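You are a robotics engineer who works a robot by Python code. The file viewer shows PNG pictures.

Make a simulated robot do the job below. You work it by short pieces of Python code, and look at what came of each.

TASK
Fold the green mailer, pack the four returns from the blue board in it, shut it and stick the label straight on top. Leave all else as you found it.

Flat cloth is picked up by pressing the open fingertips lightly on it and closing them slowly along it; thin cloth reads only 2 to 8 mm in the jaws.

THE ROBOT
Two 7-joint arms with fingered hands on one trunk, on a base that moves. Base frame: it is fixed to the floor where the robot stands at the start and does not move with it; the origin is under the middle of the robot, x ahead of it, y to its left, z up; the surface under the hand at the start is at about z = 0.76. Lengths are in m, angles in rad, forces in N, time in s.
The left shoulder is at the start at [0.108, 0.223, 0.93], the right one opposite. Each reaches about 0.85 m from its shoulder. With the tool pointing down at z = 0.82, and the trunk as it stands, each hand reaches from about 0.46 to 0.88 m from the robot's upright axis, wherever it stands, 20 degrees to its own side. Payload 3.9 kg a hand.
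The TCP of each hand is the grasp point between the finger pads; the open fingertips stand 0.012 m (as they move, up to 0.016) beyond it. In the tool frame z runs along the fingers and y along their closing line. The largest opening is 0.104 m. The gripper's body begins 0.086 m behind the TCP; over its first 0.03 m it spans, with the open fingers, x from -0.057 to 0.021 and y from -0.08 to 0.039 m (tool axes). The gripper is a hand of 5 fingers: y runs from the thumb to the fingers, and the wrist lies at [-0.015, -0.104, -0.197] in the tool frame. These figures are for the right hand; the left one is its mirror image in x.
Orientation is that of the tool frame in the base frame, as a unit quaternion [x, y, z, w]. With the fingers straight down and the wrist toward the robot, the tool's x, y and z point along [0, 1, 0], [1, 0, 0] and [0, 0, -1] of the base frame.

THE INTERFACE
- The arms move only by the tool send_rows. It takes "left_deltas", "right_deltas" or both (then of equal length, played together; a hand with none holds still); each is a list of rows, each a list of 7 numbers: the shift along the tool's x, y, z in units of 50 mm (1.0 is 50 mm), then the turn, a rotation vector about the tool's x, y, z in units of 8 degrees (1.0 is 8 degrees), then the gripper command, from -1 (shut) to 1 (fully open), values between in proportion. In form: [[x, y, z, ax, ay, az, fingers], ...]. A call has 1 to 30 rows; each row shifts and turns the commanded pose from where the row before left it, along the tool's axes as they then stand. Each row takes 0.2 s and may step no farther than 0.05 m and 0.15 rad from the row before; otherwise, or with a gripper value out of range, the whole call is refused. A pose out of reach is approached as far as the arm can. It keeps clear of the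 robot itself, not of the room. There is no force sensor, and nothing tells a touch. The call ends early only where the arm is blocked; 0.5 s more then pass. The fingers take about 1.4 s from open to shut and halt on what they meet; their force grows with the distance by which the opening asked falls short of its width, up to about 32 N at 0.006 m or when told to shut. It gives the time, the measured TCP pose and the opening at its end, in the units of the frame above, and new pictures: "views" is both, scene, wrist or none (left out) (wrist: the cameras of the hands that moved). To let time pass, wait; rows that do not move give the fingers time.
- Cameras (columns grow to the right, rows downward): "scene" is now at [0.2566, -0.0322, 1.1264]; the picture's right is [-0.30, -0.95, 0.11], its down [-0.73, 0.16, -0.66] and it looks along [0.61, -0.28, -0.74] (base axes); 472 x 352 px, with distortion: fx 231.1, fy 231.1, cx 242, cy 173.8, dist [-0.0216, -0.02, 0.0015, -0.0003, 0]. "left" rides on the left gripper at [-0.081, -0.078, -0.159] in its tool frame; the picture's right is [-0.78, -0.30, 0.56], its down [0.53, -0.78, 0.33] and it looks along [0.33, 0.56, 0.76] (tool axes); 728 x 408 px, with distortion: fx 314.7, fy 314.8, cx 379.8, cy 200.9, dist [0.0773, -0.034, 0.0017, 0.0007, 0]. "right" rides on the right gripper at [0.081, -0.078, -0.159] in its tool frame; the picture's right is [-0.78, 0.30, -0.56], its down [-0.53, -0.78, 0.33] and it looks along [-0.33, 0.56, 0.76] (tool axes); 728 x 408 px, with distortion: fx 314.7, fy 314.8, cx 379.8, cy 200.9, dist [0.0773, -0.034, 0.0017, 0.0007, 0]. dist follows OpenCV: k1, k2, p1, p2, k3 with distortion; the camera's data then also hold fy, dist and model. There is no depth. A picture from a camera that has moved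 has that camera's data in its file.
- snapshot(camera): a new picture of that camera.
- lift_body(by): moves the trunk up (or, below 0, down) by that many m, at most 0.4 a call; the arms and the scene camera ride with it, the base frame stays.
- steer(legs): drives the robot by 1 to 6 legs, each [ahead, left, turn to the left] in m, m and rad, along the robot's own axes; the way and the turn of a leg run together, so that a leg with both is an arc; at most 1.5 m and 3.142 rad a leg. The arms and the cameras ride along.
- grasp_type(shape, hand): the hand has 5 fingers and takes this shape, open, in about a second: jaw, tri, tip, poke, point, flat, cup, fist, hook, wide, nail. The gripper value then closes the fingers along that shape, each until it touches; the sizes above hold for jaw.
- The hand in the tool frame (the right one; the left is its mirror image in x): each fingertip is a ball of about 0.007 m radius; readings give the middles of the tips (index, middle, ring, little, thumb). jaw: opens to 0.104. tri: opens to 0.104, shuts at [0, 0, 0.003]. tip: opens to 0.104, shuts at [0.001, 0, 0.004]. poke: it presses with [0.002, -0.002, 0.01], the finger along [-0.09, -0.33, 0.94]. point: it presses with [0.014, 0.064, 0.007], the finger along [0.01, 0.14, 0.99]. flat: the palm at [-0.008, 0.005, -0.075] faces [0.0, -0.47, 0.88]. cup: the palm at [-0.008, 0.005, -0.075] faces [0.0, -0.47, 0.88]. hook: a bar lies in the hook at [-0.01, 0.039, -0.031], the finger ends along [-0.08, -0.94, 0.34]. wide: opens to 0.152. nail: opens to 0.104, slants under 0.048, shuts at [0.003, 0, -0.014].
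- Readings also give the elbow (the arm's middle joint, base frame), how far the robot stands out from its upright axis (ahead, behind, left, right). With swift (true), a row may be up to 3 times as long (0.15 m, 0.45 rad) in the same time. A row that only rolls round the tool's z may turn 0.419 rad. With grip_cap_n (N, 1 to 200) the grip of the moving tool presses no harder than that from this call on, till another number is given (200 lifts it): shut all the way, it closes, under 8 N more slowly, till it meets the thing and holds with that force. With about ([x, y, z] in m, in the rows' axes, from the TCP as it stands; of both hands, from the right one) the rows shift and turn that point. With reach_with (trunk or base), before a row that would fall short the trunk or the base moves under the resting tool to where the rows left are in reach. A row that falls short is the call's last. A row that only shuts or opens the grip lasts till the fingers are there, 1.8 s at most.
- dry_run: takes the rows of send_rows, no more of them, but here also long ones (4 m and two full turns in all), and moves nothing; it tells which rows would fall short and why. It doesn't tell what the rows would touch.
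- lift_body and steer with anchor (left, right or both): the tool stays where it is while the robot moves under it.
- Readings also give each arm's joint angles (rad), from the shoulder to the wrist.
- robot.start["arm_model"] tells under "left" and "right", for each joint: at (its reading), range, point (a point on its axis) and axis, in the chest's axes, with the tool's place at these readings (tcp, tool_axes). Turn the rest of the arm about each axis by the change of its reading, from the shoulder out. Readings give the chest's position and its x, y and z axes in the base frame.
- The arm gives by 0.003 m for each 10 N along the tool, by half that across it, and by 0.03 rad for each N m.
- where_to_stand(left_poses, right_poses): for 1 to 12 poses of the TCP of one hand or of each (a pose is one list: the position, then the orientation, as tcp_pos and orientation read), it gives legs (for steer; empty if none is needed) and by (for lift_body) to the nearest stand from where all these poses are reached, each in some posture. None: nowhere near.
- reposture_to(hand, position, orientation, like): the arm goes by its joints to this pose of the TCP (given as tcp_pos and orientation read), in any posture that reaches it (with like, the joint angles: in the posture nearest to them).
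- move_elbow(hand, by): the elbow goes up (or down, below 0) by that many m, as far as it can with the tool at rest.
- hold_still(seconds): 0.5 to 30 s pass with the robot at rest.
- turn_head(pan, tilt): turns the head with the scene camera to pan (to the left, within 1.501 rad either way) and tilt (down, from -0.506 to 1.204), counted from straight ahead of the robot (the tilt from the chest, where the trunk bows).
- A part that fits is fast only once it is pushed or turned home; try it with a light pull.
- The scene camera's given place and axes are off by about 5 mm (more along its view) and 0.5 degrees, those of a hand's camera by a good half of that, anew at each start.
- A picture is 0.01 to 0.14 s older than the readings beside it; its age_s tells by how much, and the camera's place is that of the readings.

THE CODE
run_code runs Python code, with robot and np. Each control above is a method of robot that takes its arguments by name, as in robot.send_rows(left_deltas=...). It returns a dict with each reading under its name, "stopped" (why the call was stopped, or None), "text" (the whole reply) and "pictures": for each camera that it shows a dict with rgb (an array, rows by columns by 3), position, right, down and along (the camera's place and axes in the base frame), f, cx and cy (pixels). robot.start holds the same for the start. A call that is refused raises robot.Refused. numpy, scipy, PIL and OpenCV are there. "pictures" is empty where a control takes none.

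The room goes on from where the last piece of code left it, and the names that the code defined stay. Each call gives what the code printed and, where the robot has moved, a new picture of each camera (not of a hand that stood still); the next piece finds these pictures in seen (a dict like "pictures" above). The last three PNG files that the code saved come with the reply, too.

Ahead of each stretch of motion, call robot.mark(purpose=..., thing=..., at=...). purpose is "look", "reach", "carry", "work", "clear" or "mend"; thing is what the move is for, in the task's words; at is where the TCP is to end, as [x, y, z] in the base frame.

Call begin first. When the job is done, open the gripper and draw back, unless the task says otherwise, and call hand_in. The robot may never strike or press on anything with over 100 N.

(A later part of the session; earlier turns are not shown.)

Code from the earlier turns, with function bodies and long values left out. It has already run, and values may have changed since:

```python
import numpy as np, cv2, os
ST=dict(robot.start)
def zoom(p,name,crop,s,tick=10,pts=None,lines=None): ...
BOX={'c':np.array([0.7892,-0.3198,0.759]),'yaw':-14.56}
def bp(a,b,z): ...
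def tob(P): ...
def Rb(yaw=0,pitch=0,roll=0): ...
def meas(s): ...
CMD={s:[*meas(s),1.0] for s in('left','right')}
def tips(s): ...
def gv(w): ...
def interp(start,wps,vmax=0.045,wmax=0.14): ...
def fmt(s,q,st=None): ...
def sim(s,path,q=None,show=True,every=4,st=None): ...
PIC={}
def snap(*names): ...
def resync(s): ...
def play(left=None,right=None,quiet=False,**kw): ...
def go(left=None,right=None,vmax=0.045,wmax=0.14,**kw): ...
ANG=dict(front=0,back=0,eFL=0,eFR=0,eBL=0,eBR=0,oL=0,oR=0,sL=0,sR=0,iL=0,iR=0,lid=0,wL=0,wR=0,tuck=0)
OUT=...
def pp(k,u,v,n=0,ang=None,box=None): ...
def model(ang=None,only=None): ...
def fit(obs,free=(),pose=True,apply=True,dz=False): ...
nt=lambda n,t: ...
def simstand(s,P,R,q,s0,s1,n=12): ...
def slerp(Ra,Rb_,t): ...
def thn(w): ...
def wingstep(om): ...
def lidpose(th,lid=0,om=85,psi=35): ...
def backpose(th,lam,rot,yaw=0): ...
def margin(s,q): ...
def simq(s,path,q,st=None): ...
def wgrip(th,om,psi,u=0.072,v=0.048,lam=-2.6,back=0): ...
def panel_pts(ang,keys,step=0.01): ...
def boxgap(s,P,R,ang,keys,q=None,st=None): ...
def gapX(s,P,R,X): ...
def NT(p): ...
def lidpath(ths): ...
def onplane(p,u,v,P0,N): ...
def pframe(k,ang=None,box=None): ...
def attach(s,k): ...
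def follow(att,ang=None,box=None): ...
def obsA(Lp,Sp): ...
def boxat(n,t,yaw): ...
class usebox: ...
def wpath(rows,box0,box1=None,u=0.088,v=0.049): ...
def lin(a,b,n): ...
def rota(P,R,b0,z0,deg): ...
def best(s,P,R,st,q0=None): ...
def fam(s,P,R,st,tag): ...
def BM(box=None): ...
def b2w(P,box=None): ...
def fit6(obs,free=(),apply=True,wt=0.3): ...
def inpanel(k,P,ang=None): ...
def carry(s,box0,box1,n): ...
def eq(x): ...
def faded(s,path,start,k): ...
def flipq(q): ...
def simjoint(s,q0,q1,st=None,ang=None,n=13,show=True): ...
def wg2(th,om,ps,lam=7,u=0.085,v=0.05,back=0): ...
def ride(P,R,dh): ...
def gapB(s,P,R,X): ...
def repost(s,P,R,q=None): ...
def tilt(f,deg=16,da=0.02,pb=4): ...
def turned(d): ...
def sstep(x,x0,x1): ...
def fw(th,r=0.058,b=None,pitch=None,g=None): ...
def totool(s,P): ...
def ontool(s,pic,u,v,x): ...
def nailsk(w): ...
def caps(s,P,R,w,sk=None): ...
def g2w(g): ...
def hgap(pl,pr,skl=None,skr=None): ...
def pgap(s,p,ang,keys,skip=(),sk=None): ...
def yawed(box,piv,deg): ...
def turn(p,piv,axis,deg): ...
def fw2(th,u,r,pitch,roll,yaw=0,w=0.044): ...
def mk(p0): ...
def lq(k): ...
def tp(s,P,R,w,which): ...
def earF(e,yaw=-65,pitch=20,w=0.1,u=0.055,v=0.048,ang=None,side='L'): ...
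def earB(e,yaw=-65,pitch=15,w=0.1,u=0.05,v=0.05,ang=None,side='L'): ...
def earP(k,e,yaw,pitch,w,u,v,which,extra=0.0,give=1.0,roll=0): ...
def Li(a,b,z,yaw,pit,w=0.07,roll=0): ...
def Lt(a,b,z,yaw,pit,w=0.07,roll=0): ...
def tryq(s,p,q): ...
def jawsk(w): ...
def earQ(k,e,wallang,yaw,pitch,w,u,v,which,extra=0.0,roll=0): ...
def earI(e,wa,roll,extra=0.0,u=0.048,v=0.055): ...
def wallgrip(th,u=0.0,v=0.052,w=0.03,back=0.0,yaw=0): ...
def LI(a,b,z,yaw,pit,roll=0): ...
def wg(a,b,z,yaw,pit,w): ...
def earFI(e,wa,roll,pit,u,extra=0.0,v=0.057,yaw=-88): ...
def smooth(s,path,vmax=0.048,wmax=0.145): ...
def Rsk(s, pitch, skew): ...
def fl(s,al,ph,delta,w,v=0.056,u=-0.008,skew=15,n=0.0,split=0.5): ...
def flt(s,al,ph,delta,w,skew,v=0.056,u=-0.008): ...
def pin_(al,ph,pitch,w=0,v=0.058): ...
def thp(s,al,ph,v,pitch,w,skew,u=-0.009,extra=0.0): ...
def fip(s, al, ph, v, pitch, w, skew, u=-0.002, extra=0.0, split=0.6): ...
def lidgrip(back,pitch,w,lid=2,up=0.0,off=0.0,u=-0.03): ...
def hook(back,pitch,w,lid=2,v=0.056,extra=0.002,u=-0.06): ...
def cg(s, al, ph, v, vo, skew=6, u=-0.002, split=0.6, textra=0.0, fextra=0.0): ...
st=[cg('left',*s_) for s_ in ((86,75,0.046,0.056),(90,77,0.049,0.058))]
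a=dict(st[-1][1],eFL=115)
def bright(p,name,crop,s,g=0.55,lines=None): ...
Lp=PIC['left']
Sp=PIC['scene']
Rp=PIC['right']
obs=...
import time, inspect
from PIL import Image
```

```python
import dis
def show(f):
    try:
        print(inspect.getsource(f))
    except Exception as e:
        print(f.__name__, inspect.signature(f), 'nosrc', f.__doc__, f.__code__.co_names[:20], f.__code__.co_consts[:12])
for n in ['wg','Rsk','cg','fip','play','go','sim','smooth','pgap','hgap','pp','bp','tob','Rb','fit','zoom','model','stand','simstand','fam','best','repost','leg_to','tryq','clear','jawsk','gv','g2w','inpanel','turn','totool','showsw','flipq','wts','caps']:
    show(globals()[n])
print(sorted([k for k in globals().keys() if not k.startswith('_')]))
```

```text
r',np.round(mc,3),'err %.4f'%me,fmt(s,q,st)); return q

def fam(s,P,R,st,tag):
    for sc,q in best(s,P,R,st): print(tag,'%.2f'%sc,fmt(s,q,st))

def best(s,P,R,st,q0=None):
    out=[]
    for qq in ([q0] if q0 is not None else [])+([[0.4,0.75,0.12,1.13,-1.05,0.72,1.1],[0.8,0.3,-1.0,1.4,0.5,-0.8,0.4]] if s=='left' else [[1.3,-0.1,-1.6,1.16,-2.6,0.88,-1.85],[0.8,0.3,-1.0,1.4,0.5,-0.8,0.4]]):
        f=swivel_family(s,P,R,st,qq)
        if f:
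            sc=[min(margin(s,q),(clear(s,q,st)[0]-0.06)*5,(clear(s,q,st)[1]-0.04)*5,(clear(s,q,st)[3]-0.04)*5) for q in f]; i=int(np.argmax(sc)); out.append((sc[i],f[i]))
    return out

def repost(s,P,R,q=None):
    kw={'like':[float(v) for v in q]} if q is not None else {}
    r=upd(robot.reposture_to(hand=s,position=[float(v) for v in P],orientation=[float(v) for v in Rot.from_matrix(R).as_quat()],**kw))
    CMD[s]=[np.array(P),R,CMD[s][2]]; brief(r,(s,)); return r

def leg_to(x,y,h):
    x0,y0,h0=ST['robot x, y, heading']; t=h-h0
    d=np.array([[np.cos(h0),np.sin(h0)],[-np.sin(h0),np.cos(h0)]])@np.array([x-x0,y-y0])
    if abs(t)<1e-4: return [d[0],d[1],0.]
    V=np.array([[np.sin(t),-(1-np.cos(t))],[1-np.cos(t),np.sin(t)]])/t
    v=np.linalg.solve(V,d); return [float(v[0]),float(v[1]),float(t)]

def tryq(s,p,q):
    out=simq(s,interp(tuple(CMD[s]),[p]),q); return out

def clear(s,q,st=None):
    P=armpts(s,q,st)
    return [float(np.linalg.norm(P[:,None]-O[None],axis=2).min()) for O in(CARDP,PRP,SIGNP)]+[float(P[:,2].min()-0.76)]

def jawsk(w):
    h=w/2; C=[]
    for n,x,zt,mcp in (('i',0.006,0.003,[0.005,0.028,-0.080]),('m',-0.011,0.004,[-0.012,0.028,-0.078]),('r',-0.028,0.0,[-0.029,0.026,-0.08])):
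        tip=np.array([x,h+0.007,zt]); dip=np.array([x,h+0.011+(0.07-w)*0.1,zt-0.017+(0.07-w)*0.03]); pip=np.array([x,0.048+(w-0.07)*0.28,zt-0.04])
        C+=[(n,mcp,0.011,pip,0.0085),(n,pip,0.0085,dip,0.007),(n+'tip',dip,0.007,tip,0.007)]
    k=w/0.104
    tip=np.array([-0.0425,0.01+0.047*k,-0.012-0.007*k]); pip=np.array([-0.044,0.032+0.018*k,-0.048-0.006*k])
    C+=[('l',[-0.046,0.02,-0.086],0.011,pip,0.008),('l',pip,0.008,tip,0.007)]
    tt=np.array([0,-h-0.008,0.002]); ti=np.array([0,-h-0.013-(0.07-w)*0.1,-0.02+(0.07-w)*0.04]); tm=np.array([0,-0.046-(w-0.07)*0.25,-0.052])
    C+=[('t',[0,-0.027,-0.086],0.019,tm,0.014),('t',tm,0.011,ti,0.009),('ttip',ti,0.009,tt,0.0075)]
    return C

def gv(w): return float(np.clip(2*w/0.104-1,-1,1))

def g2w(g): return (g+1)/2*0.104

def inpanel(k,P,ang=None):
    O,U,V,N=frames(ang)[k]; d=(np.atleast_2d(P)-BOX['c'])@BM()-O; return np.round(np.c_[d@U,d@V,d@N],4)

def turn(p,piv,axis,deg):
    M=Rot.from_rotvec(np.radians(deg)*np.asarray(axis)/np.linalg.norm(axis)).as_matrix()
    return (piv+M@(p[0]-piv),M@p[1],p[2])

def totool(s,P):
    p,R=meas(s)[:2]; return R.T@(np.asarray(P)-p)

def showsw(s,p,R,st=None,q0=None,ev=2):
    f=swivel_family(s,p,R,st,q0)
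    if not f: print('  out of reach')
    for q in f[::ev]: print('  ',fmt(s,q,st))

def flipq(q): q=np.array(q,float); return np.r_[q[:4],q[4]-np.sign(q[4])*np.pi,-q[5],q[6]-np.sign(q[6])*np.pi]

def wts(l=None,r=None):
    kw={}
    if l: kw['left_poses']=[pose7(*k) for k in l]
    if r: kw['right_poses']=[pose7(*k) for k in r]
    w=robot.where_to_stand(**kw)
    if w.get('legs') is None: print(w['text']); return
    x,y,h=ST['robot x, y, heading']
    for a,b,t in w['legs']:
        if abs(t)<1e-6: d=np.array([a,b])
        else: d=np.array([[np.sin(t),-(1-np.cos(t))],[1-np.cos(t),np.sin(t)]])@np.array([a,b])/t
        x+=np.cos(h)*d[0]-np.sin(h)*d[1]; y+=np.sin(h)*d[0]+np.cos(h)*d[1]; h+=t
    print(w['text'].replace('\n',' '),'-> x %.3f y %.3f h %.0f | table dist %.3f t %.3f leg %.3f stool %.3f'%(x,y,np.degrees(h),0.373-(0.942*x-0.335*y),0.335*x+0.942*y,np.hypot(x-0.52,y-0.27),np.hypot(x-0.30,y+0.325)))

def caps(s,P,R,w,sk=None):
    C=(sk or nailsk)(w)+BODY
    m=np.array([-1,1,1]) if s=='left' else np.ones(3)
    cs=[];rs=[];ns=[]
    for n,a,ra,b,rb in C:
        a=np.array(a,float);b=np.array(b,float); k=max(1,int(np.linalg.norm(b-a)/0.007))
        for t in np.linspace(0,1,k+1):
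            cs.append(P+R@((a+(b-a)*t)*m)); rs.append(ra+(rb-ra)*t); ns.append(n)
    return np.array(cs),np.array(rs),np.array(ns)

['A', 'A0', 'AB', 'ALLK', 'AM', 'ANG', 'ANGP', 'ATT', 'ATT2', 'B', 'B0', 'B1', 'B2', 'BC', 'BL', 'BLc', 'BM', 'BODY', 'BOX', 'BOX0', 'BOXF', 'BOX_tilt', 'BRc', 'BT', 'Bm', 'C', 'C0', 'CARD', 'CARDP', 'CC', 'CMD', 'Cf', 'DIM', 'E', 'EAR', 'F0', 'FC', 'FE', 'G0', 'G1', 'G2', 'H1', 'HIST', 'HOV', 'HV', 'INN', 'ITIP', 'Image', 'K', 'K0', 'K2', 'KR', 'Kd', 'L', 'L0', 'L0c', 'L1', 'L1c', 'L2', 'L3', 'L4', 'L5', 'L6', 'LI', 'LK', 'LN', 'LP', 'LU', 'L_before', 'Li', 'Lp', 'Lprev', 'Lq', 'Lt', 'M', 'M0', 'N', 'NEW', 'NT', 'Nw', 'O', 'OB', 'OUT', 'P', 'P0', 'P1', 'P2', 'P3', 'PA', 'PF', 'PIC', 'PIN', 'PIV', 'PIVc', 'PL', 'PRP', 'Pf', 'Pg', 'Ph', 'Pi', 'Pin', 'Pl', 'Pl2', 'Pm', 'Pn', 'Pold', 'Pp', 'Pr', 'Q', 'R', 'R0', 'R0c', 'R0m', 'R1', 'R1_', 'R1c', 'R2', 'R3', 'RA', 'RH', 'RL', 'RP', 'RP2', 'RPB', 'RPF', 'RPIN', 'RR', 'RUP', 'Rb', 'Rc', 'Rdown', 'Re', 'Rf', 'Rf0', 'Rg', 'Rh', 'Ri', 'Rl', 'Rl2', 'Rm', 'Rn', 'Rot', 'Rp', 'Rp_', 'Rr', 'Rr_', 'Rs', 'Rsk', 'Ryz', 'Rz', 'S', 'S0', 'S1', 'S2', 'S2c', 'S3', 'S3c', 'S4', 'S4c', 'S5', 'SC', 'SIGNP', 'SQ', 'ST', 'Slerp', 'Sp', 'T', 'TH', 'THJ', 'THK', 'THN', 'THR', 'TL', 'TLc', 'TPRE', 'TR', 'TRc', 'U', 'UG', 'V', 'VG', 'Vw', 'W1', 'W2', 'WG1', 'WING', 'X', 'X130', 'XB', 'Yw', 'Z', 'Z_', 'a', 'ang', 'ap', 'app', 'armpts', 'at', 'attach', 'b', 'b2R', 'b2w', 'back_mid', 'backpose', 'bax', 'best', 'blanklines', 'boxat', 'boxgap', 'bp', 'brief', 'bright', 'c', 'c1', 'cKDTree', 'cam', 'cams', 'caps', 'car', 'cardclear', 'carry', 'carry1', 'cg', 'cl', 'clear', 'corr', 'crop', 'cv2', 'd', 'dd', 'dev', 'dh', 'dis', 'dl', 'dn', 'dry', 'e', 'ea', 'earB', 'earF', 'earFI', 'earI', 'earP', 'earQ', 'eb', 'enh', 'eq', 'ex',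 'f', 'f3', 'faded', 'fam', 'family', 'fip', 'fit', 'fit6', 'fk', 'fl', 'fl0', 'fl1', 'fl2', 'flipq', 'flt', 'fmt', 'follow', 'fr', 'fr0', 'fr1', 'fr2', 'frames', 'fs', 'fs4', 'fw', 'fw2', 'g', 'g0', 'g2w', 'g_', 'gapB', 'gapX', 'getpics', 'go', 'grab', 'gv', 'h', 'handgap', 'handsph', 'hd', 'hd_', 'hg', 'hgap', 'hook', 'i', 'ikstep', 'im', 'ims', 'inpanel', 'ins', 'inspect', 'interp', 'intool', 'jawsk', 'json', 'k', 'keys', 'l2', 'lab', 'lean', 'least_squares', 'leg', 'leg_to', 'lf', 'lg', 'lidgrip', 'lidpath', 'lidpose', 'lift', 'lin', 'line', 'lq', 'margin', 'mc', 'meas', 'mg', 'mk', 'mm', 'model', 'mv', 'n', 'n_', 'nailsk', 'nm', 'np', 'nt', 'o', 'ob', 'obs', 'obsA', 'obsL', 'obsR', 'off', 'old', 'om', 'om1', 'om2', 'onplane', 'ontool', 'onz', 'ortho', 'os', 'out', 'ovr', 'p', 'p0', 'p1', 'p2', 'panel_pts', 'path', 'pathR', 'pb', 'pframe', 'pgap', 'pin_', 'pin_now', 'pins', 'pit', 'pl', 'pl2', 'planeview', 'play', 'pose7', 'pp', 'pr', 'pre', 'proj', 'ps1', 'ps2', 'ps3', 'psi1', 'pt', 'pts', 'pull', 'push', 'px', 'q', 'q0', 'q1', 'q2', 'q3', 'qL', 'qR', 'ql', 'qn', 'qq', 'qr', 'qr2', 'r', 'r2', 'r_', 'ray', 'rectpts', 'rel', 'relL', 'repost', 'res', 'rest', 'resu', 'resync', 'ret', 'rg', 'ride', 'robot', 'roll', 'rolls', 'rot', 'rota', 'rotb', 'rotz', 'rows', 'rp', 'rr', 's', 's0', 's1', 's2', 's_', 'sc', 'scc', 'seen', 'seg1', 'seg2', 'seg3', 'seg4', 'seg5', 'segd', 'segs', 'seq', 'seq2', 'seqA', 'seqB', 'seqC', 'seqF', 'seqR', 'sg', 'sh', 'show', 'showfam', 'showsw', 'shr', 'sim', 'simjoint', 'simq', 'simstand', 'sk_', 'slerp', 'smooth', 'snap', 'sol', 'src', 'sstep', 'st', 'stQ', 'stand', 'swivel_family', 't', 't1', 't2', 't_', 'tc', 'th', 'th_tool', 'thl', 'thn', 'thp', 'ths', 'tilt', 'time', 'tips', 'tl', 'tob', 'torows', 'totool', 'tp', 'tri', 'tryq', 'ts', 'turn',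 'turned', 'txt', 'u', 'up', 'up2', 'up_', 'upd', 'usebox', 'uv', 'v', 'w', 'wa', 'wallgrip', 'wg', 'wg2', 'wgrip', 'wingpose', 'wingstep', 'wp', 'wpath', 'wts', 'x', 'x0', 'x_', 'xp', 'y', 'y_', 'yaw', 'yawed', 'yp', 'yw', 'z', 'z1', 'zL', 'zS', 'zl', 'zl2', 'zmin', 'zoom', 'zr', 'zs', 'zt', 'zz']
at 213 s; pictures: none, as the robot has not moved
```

```python
print(tob(CMD['right'][0]), g2w(CMD['right'][2]), tob(meas('right')[0]))
print('R axes in box', np.round((BM().T@CMD['right'][1]).T,3))
print(tob(CMD['left'][0]), g2w(CMD['left'][2]), tob(meas('left')[0]))
print('L axes in box', np.round((BM().T@CMD['left'][1]).T,3))
print('L tips', np.round(tob(tips('left')),4))
print({k:OUT[k] for k in OUT})
print(fmt('right',ST['right_joint angles']))
for yaw in (-8,0,10):
  for pit in (0,3,10):
    p=wg(-0.085,-0.035,0.056,yaw,pit,0.0)
    q,t=tryq('right',p,ST['right_joint angles']); print(yaw,pit,t, hgap(CMD['left'],p,jawsk,jawsk))
zoom(PIC['left'],'/tmp/a.png',(380,90,620,330),5,lines=model(only=['front','eFL','oL','iL','sL']))
zoom(PIC['scene'],'/tmp/b.png',(170,130,360,240),7,lines=None)
```

```text
[ 0.0715 -0.0459  0.2789] 0.0 [ 0.0714 -0.0481  0.2796]
R axes in box [[ 0.07   0.998  0.   ]
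 [ 0.995 -0.07   0.07 ]
 [ 0.07  -0.005 -0.998]]
[-0.0108  0.1065  0.0841] 0.0600239004256389 [-0.0109  0.1064  0.0831]
L axes in box [[ 0.996 -0.021  0.082]
 [-0.068 -0.784  0.616]
 [ 0.051 -0.62  -0.783]]
L tips [[-0.0195  0.0751  0.1017]
 [-0.0031  0.0748  0.1042]
 [ 0.0128  0.0764  0.109 ]
 [ 0.0264  0.0849  0.1179]
 [-0.0082  0.1357  0.0558]]
{'floor': [(-0.119, -0.0784), (0.119, -0.0784), (0.119, 0.0784), (-0.119, 0.0784)], 'front': [(-0.116, 0), (-0.116, 0.0768), (-0.0117, 0.0768), (0, 0.066), (0.0117, 0.0768), (0.116, 0.0768), (0.116, 0)], 'back': [(-0.116, 0), (-0.116, 0.0786), (0.116, 0.0786), (0.116, 0)], 'lid': [(-0.1083, 0), (-0.1083, 0.1485), (0.1083, 0.1485), (0.1083, 0)], 'tuck': [(-0.103, 0), (-0.103, 0.055), (-0.099, 0.066), (-0.088, 0.07), (0.088, 0.07), (0.099, 0.066), (0.103, 0.055), (0.103, 0)], 'eFL': [(0.002, 0), (0.002, 0.068), (0.005, 0.071), (0.0584, 0.071), (0.0745, 0.048), (0.0755, 0)], 'eBL': [(0.002, 0), (0.002, 0.068), (0.005, 0.071), (0.0584, 0.071), (0.0745, 0.048), (0.0755, 0)], 'wL': [(0.002, 0), (0.008, 0.021), (0.03, 0.047), (0.061, 0.07), (0.1163, 0.07), (0.146, 0.0)], 'iL': [(-0.0745, 0), (-0.0703, 0.0766), (-0.0545, 0.0766), (-0.0535, 0.081), (-0.027, 0.081), (-0.026, 0.0766), (0.026, 0.0766), (0.027, 0.081), (0.0535, 0.081), (0.0545, 0.0766), (0.0703, 0.0766), (0.0745, 0)], 'oL': [(-0.0774, 0), (-0.0774, 0.0776), (0.0774, 0.0776), (0.0774, 0)], 'eFR': [(0.002, 0), (0.002, 0.068), (0.005, 0.071), (0.0584, 0.071), (0.0745, 0.048), (0.0755, 0)], 'eBR': [(0.002, 0), (0.002, 0.068), (0.005, 0.071), (0.0584, 0.071), (0.0745, 0.048), (0.0755, 0)], 'wR': [(0.002, 0), (0.008, 0.021), (0.03, 0.047), (0.061, 0.07), (0.1163, 0.07), (0.146, 0.0)], 'iR': [(-0.0745, 0), (-0.0703, 0.0766), (-0.0545, 0.0766), (-0.0535, 0.081), (-0.027, 0.081), (-0.026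, 0.0766), (0.026, 0.0766), (0.027, 0.081), (0.0535, 0.081), (0.0545, 0.0766), (0.0703, 0.0766), (0.0745, 0)], 'oR': [(-0.0774, 0), (-0.0774, 0.0776), (0.0774, 0.0776), (0.0774, 0)]}
[ 1.88 -0.16 -1.48  1.02  1.12 -1.34  1.03] elbow [ 0.514 -0.245  1.181] card/printer/sign/table [0.228 0.315 0.459 0.351]
-8 0 marg 0.29 err 0.000 jump 0.15 clear [0.13 0.13 0.47 0.16] q [ 1.56 -0.02 -1.77  1.69  0.79 -1.44  1.71] (0.099, 'itip', 'i')
-8 3 marg 0.30 err 0.000 jump 0.16 clear [0.13 0.13 0.47 0.16] q [ 1.57 -0.02 -1.79  1.72  0.73 -1.46  1.76] (0.099, 'itip', 'i')
-8 10 marg 0.30 err 0.000 jump 0.18 clear [0.14 0.12 0.47 0.15] q [ 1.57 -0.03 -1.85  1.77  0.6  -1.5   1.85] (0.101, 'itip', 'i')
0 0 marg 0.30 err 0.000 jump 0.16 clear [0.12 0.13 0.46 0.16] q [ 1.56  0.03 -1.76  1.72  0.77 -1.35  1.59] (0.095, 'itip', 'i')
0 3 marg 0.30 err 0.000 jump 0.16 clear [0.12 0.13 0.46 0.16] q [ 1.56  0.03 -1.79  1.75  0.71 -1.36  1.63] (0.096, 'itip', 'i')
0 10 marg 0.31 err 0.000 jump 0.19 clear [0.12 0.12 0.46 0.15] q [ 1.56  0.03 -1.84  1.81  0.56 -1.4   1.74] (0.098, 'itip', 'i')
10 0 marg 0.31 err 0.000 jump 0.16 clear [0.1  0.13 0.46 0.16] q [ 1.55  0.08 -1.75  1.74  0.77 -1.24  1.41] (0.091, 'itip', 'i')
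10 3 marg 0.31 err 0.000 jump 0.17 clear [0.1  0.13 0.46 0.16] q [ 1.55  0.09 -1.77  1.78  0.7  -1.24  1.47] (0.093, 'itip', 'i')
10 10 marg 0.32 err 0.000 jump 0.19 clear [0.09 0.11 0.46 0.15] q [ 1.54  0.1  -1.82  1.85  0.52 -1.26  1.58] (0.096, 'itip', 'i')
at 213 s; pictures: a.png, b.png
```

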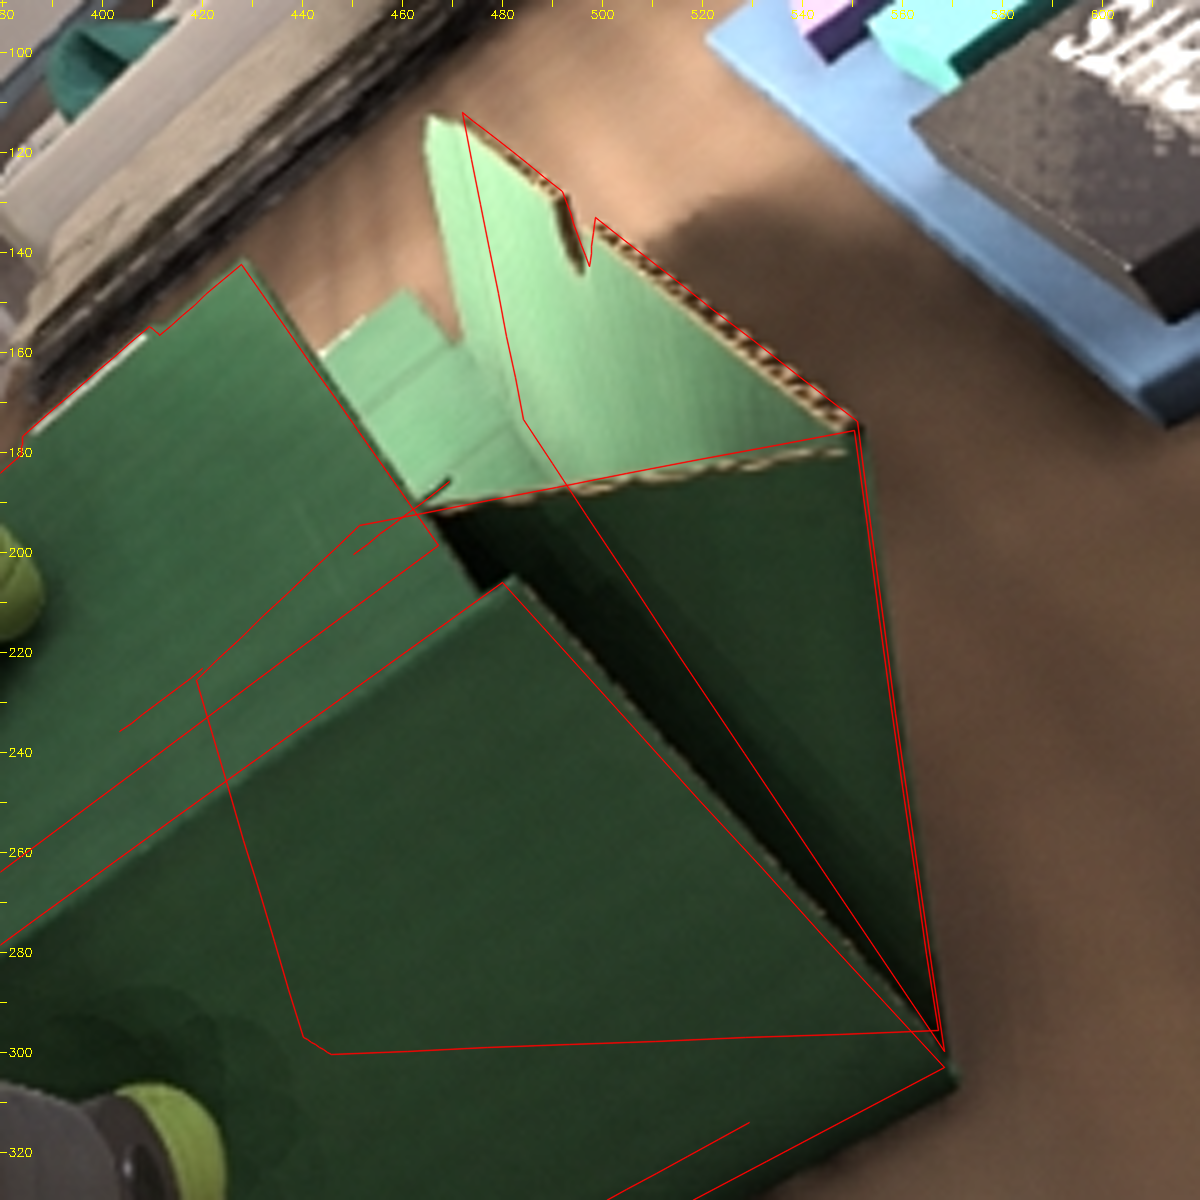

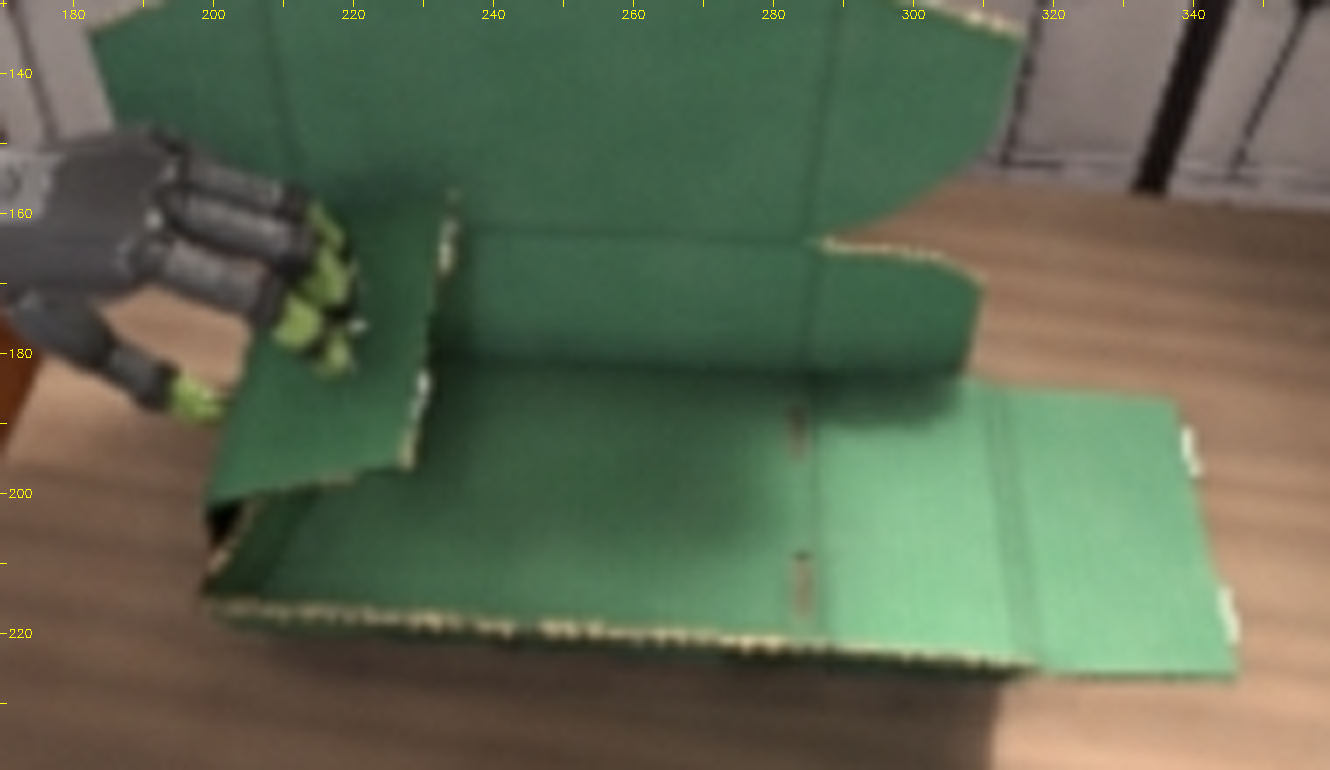

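```python
def fwg(th,u,v,pit,w,yaw=0,n=0.0):
    a=dict(ANG,front=th); return (pp('front',u,v,n,a),Rb(yaw,pit,0),gv(w) if w>0 else -1.0)
p0=CMD['right']
for yaw in (-4,):
  for pit in (14,22):
    W=[(p0[0],p0[1],gv(0.04),3),(p0[0]+np.array([0,0,0.04]),p0[1],gv(0.05),2),
       (bp(-0.02,-0.042,0.31),Rb(yaw,8,0),gv(0.05)),(bp(-0.11,-0.036,0.20),Rb(yaw,pit,0),gv(0.045)),
       fwg(64,-0.036,0.10,pit,0.04,yaw),fwg(64,-0.036,0.054,pit,0.04,yaw)]
    path=smooth('right',W); q=sim('right',path,every=4)
    print([pgap('right',p,ANG,['front','tuck','lid','iL'],sk=jawsk) for p in path[4::3]])
    print(min(hgap(CMD['left'],p,jawsk,jawsk)[0] for p in path))
```

```text
3 [ 1.91 -0.17 -1.45  0.98  1.14 -1.36  0.99] elbow [ 0.514 -0.239  1.189] card/printer/sign/table [0.236 0.317 0.459 0.351] err 0.0000
7 [ 1.92  0.03 -1.5   1.7   1.02 -1.53  1.49] elbow [ 0.485 -0.299  1.195] card/printer/sign/table [0.202 0.313 0.48  0.351] err 0.0000
11 [ 1.73  0.   -1.79  2.    0.67 -1.6   1.89] elbow [ 0.499 -0.296  1.125] card/printer/sign/table [0.155 0.151 0.466 0.222] err 0.0000
13 [ 1.6  -0.03 -1.94  1.87  0.51 -1.5   1.94] elbow [ 0.503 -0.288  1.081] card/printer/sign/table [0.138 0.093 0.468 0.145] err 0.0000
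right rows 14 min clear [0.138 0.093 0.458 0.145] max err 0.0001
[{'front': (0.277, 'ttip'), 'tuck': (0.023, 'ttip'), 'lid': (0.083, 'ttip'), 'iL': (0.211, 'ttip')}, {'front': (0.188, 'ttip'), 'tuck': (0.072, 'i'), 'lid': (0.094, 'itip'), 'iL': (0.166, 'ttip')}, {'front': (0.08, 'ttip'), 'tuck': (0.146, 'i'), 'lid': (0.146, 'i'), 'iL': (0.086, 'itip')}, {'front': (0.016, 'rtip'), 'tuck': (0.177, 'p'), 'lid': (0.145, 'i'), 'iL': (0.061, 'i')}]
0.105
3 [ 1.91 -0.17 -1.45  0.98  1.14 -1.36  0.99] elbow [ 0.514 -0.239  1.189] card/printer/sign/table [0.236 0.317 0.459 0.351] err 0.0000
7 [ 1.93  0.04 -1.52  1.73  0.97 -1.53  1.53] elbow [ 0.484 -0.3    1.196] card/printer/sign/table [0.202 0.31  0.48  0.351] err 0.0001
11 [ 1.73 -0.03 -1.88  2.04  0.53 -1.67  2.  ] elbow [ 0.505 -0.286  1.126] card/printer/sign/table [0.164 0.139 0.468 0.213] err 0.0000
13 [ 1.6  -0.07 -2.04  1.9   0.37 -1.57  2.06] elbow [ 0.508 -0.276  1.081] card/printer/sign/table [0.15  0.08  0.47  0.136] err 0.0000
right rows 14 min clear [0.15  0.08  0.458 0.136] max err 0.0001
[{'front': (0.277, 'ttip'), 'tuck': (0.023, 'ttip'), 'lid': (0.083, 'ttip'), 'iL': (0.211, 'ttip')}, {'front': (0.187, 'ttip'), 'tuck': (0.073, 'i'), 'lid': (0.095, 'itip'), 'iL': (0.165, 'ttip')}, {'front': (0.076, 'ttip'), 'tuck': (0.153, 'i'), 'lid': (0.152, 'i'), 'iL': (0.089, 'itip')}, {'front': (0.017, 'rtip'), 'tuck': (0.187, 'i'), 'lid': (0.152, 'i'), 'iL': (0.062, 'i')}]
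0.107
at 213 s; pictures: none, as the robot has not moved
```

```python
p0=CMD['right']; yaw=-4; pit=18
W=[(p0[0],p0[1],gv(0.03),2),(p0[0]+np.array([0,0,0.012])+bp(0.008,0,0)-bp(0,0,0),p0[1],gv(0.05),2),(p0[0]+np.array([0,0,0.042])+bp(0.008,0,0)-bp(0,0,0),p0[1],gv(0.05),1),
   (bp(-0.02,-0.042,0.31),Rb(yaw,8,0),gv(0.05)),(bp(-0.11,-0.036,0.20),Rb(yaw,pit,0),gv(0.045)),
   fwg(64,-0.036,0.105,pit,0.04,yaw)]
path=smooth('right',W); q=sim('right',path,show=False)
robot.mark(purpose='reach',thing='front wall of the mailer',at=[float(v) for v in fwg(64,-0.036,0.054,pit,0.04,yaw)[0]])
play(right=path,views='both'); snap('left')
zoom(PIC['left'],'/tmp/a.png',(0,0,728,408),2,tick=20,lines=model(only=['front','eFL','oL','iL','back','lid','tuck']))
zoom(PIC['right'],'/tmp/b.png',(0,0,728,408),2,tick=20,lines=model(only=['front','eFL','oL','iL','back','lid','eBL','floor']))
```

```text
right rows 14 min clear [0.152 0.114 0.456 0.186] max err 0.0002
t 216.7 stopped None
right tcp(box) [-0.1227 -0.0344  0.096 ] off mm(a,b,z) [ 1.7  1.6 -0.4] rot [ 0.001  0.002 -0.003] w 0.0398
    q [1.63, -0.024, -1.847, 2.012, 0.506, -1.676, 1.934] clear [0.141 0.116 0.466 0.186]
at 217 s; pictures: scene, right, a.png, b.png
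```

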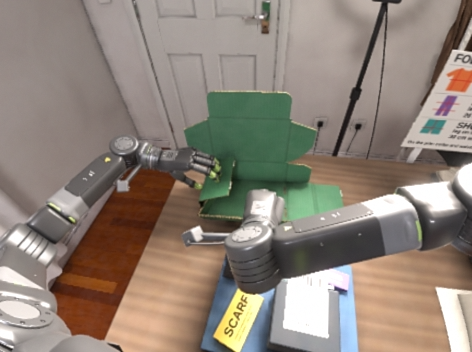

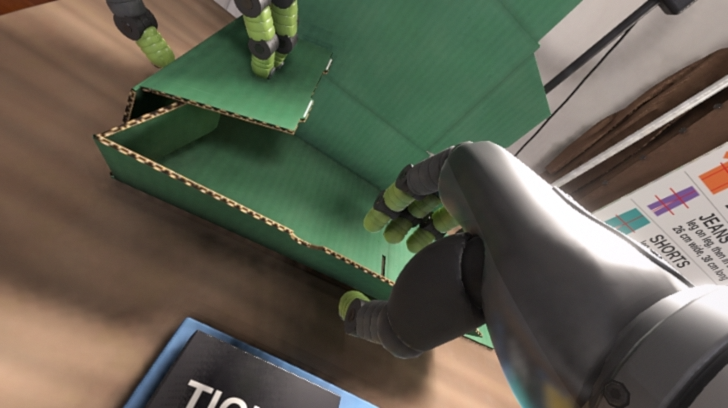

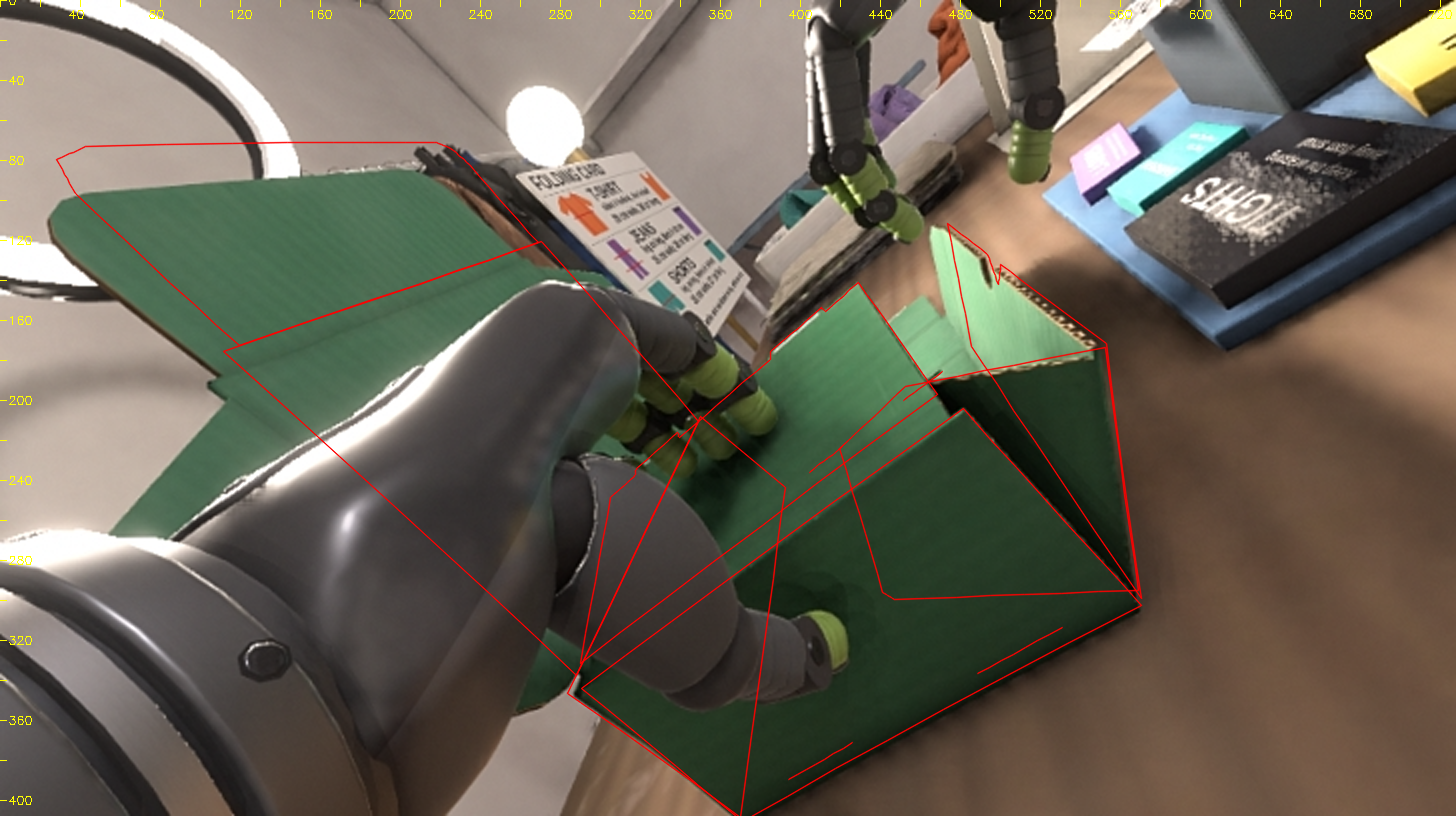

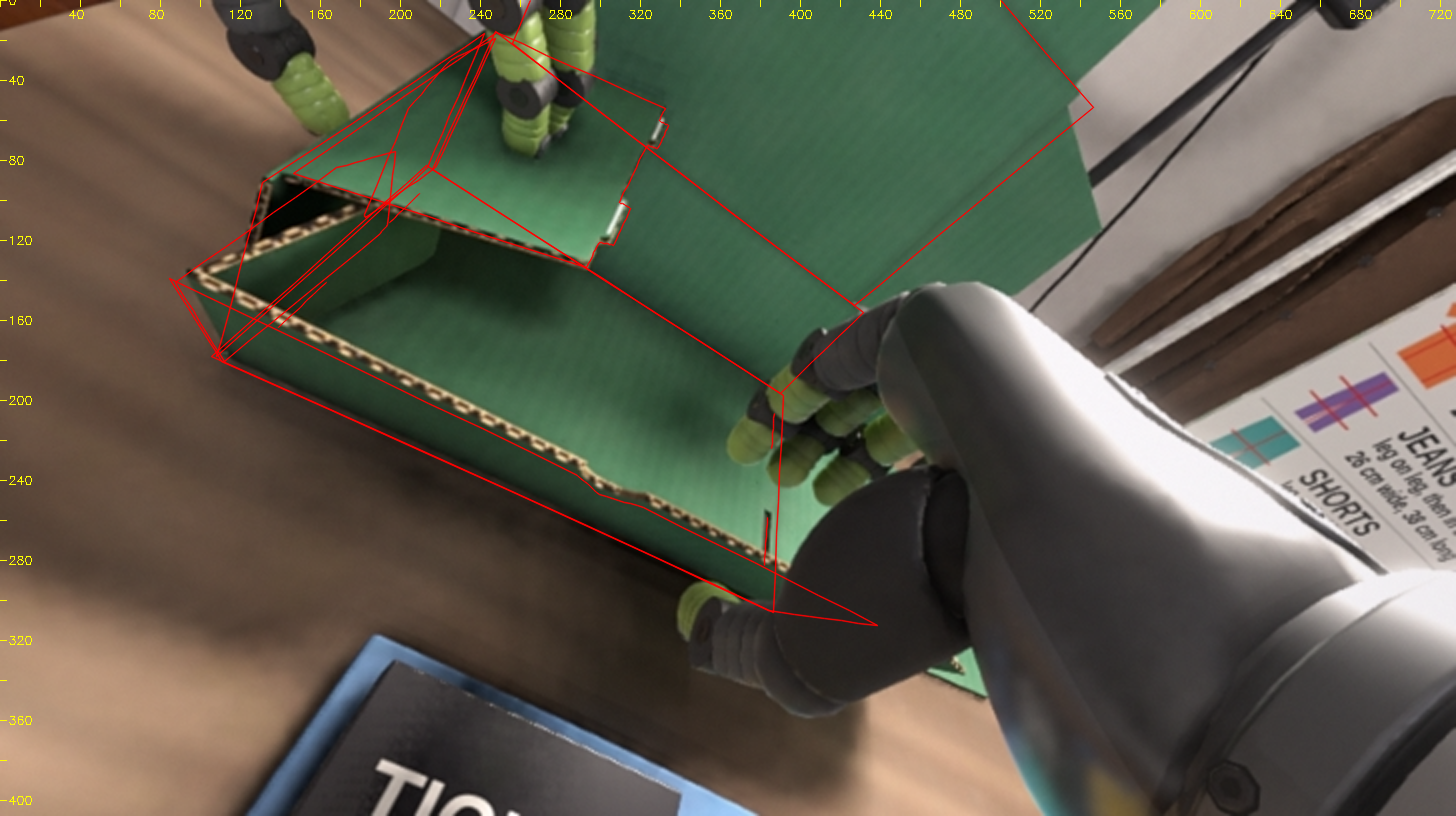

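```python
Rr=PIC['right']; Lp=PIC['left']
obs=[(Rr,'front',0.116,0.0768,95,136),(Rr,'front',0.0117,0.0768,292,233),(Rr,'front',-0.0117,0.0768,322,249),(Rr,'eFL',0.003,0.070,218,125),
     (Rr,'iL',-0.0703,0.0766,294,132),(Rr,'oL',-0.0774,0.0776,133,90),(Rr,'floor',-0.1115,-0.026,384,256),(Rr,'floor',0.119,-0.0784,112,178),
     (Lp,'front',0.116,0.0768,551,175),(Lp,'oL',-0.0774,0.0776,482,205),(Lp,'iL',-0.0703,0.0766,428,141),(Lp,'floor',0.119,-0.0784,570,305),
     (Lp,'lid',0.1083,0.1485,104,191),(Rr,'lid',-0.1083,0.1485,540,42),(Lp,'tuck',0.099,0.066,26,103)]
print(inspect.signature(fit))
fit(obs,['front','eFL','iL','oL','back','lid'])
zoom(Rr,'/tmp/b.png',(60,0,420,300),4,tick=20,lines=model(only=['front','eFL','oL','iL','back','floor']))
```

```text
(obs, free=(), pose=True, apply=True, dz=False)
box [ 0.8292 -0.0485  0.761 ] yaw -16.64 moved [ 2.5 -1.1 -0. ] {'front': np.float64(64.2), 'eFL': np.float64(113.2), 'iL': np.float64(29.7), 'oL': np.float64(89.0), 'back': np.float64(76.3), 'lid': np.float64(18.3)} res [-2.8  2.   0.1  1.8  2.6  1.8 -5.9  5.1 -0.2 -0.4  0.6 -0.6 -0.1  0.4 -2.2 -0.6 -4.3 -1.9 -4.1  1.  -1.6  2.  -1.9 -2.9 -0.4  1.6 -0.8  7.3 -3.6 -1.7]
at 217 s; pictures: b.png
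```

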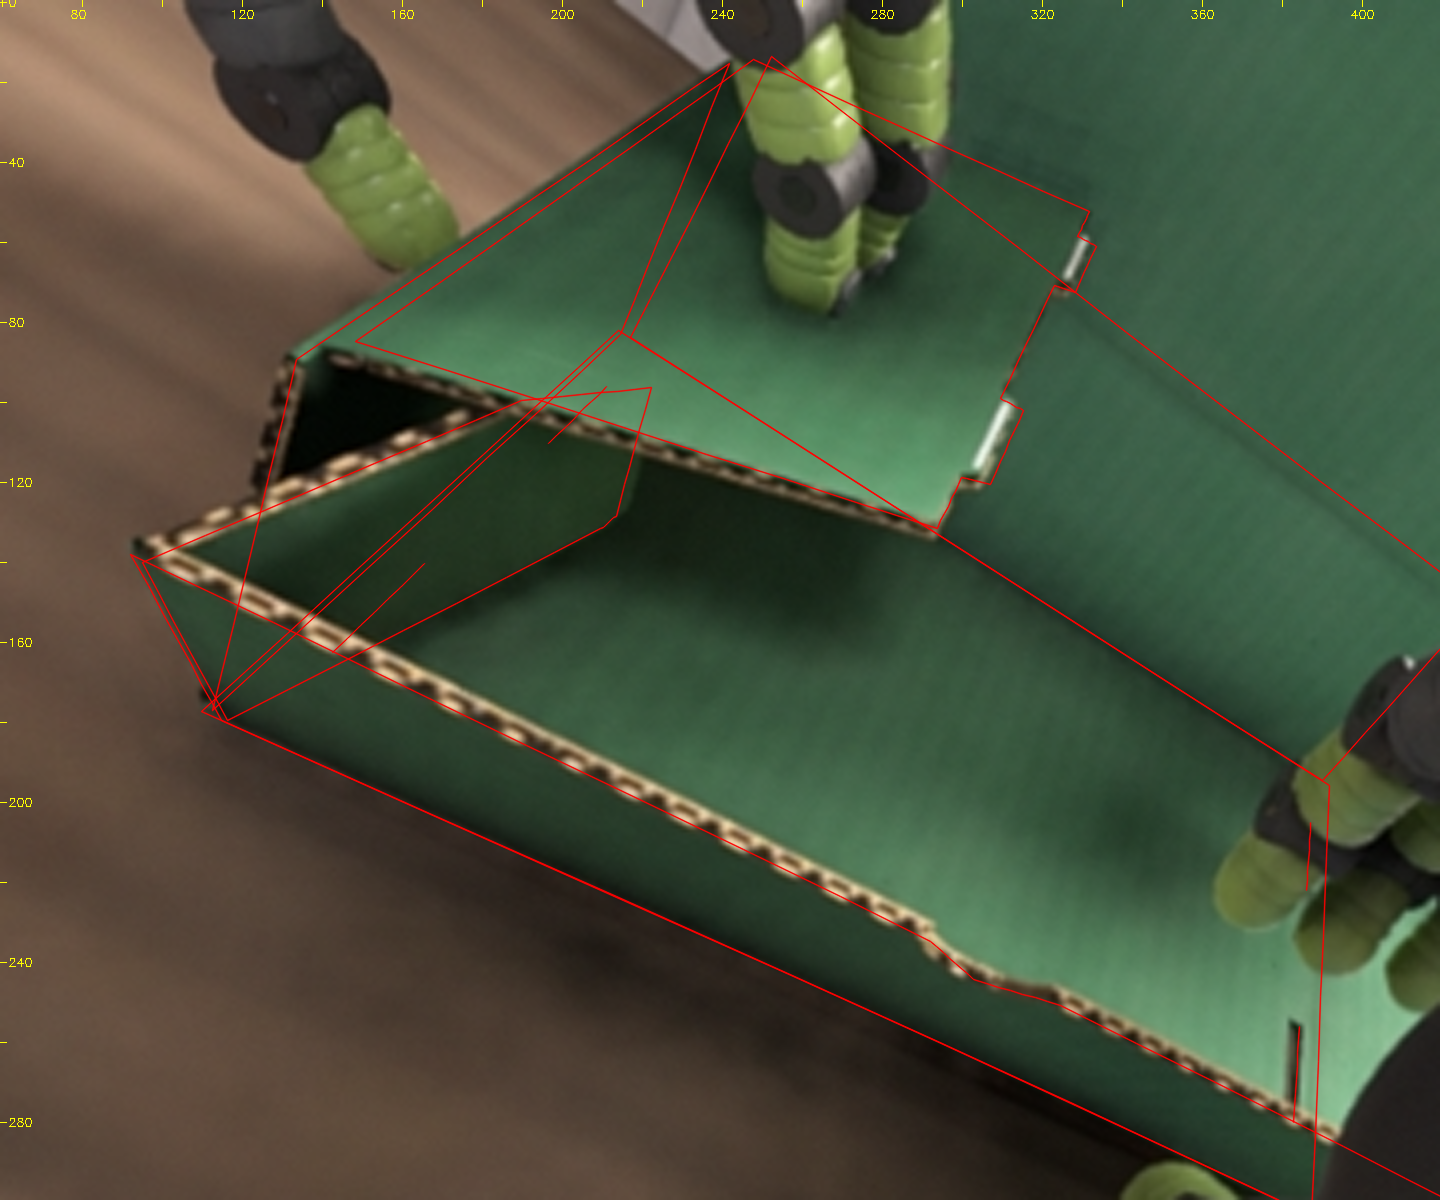

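```python
yaw=-2
W=[fwg(64.5,-0.036,0.075,20,0.034,yaw),fwg(64.5,-0.036,0.055,20,0.022,yaw)]
path=smooth('right',W)
path+= [fwg(64.5,-0.036,0.055,20,0,yaw)]*2
arc=[fwg(th,-0.036,v,pit,0,yaw) for th,v,pit in ((66,0.0535,19),(70,0.0525,16),(74,0.052,13),(78,0.0515,10),(81,0.051,8),(84,0.051,6),(86,0.051,4),(88,0.051,3))]
sim('right',path+arc,show=False)
robot.mark(purpose='work',thing='front wall of the mailer',at=[float(v) for v in arc[-1][0]])
play(right=path,grip_cap_n=25)
play(right=arc,views='both'); snap('left')
a=dict(ANG,front=88,eFL=90)
zoom(PIC['left'],'/tmp/a.png',(280,40,640,400),3,tick=20,lines=model(a,only=['front','eFL','oL','iL']))
zoom(PIC['right'],'/tmp/b.png',(0,0,480,300),3,tick=20,lines=model(a,only=['front','eFL','oL','iL','back','floor']))
```

```text
right rows 12 min clear [0.123 0.084 0.464 0.139] max err 0.0002
t 219.5 stopped None
right tcp(box) [-0.101  -0.0362  0.0505] off mm(a,b,z) [ 1.  -0.2 -1.1] rot [-0.007  0.009  0.004] w 0.0
    q [1.567, -0.016, -1.96, 1.913, 0.367, -1.541, 1.936] clear [0.129 0.085 0.467 0.14 ]
t 221.5 stopped None
right tcp(box) [-0.083  -0.0357  0.0555] off mm(a,b,z) [-2.8  0.3  2.5] rot [-0.003 -0.002  0.004] w 0.0
    q [1.609, 0.012, -1.817, 1.737, 0.747, -1.356, 1.674] clear [0.126 0.131 0.464 0.161]
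at 222 s; pictures: scene, right, a.png, b.png
```

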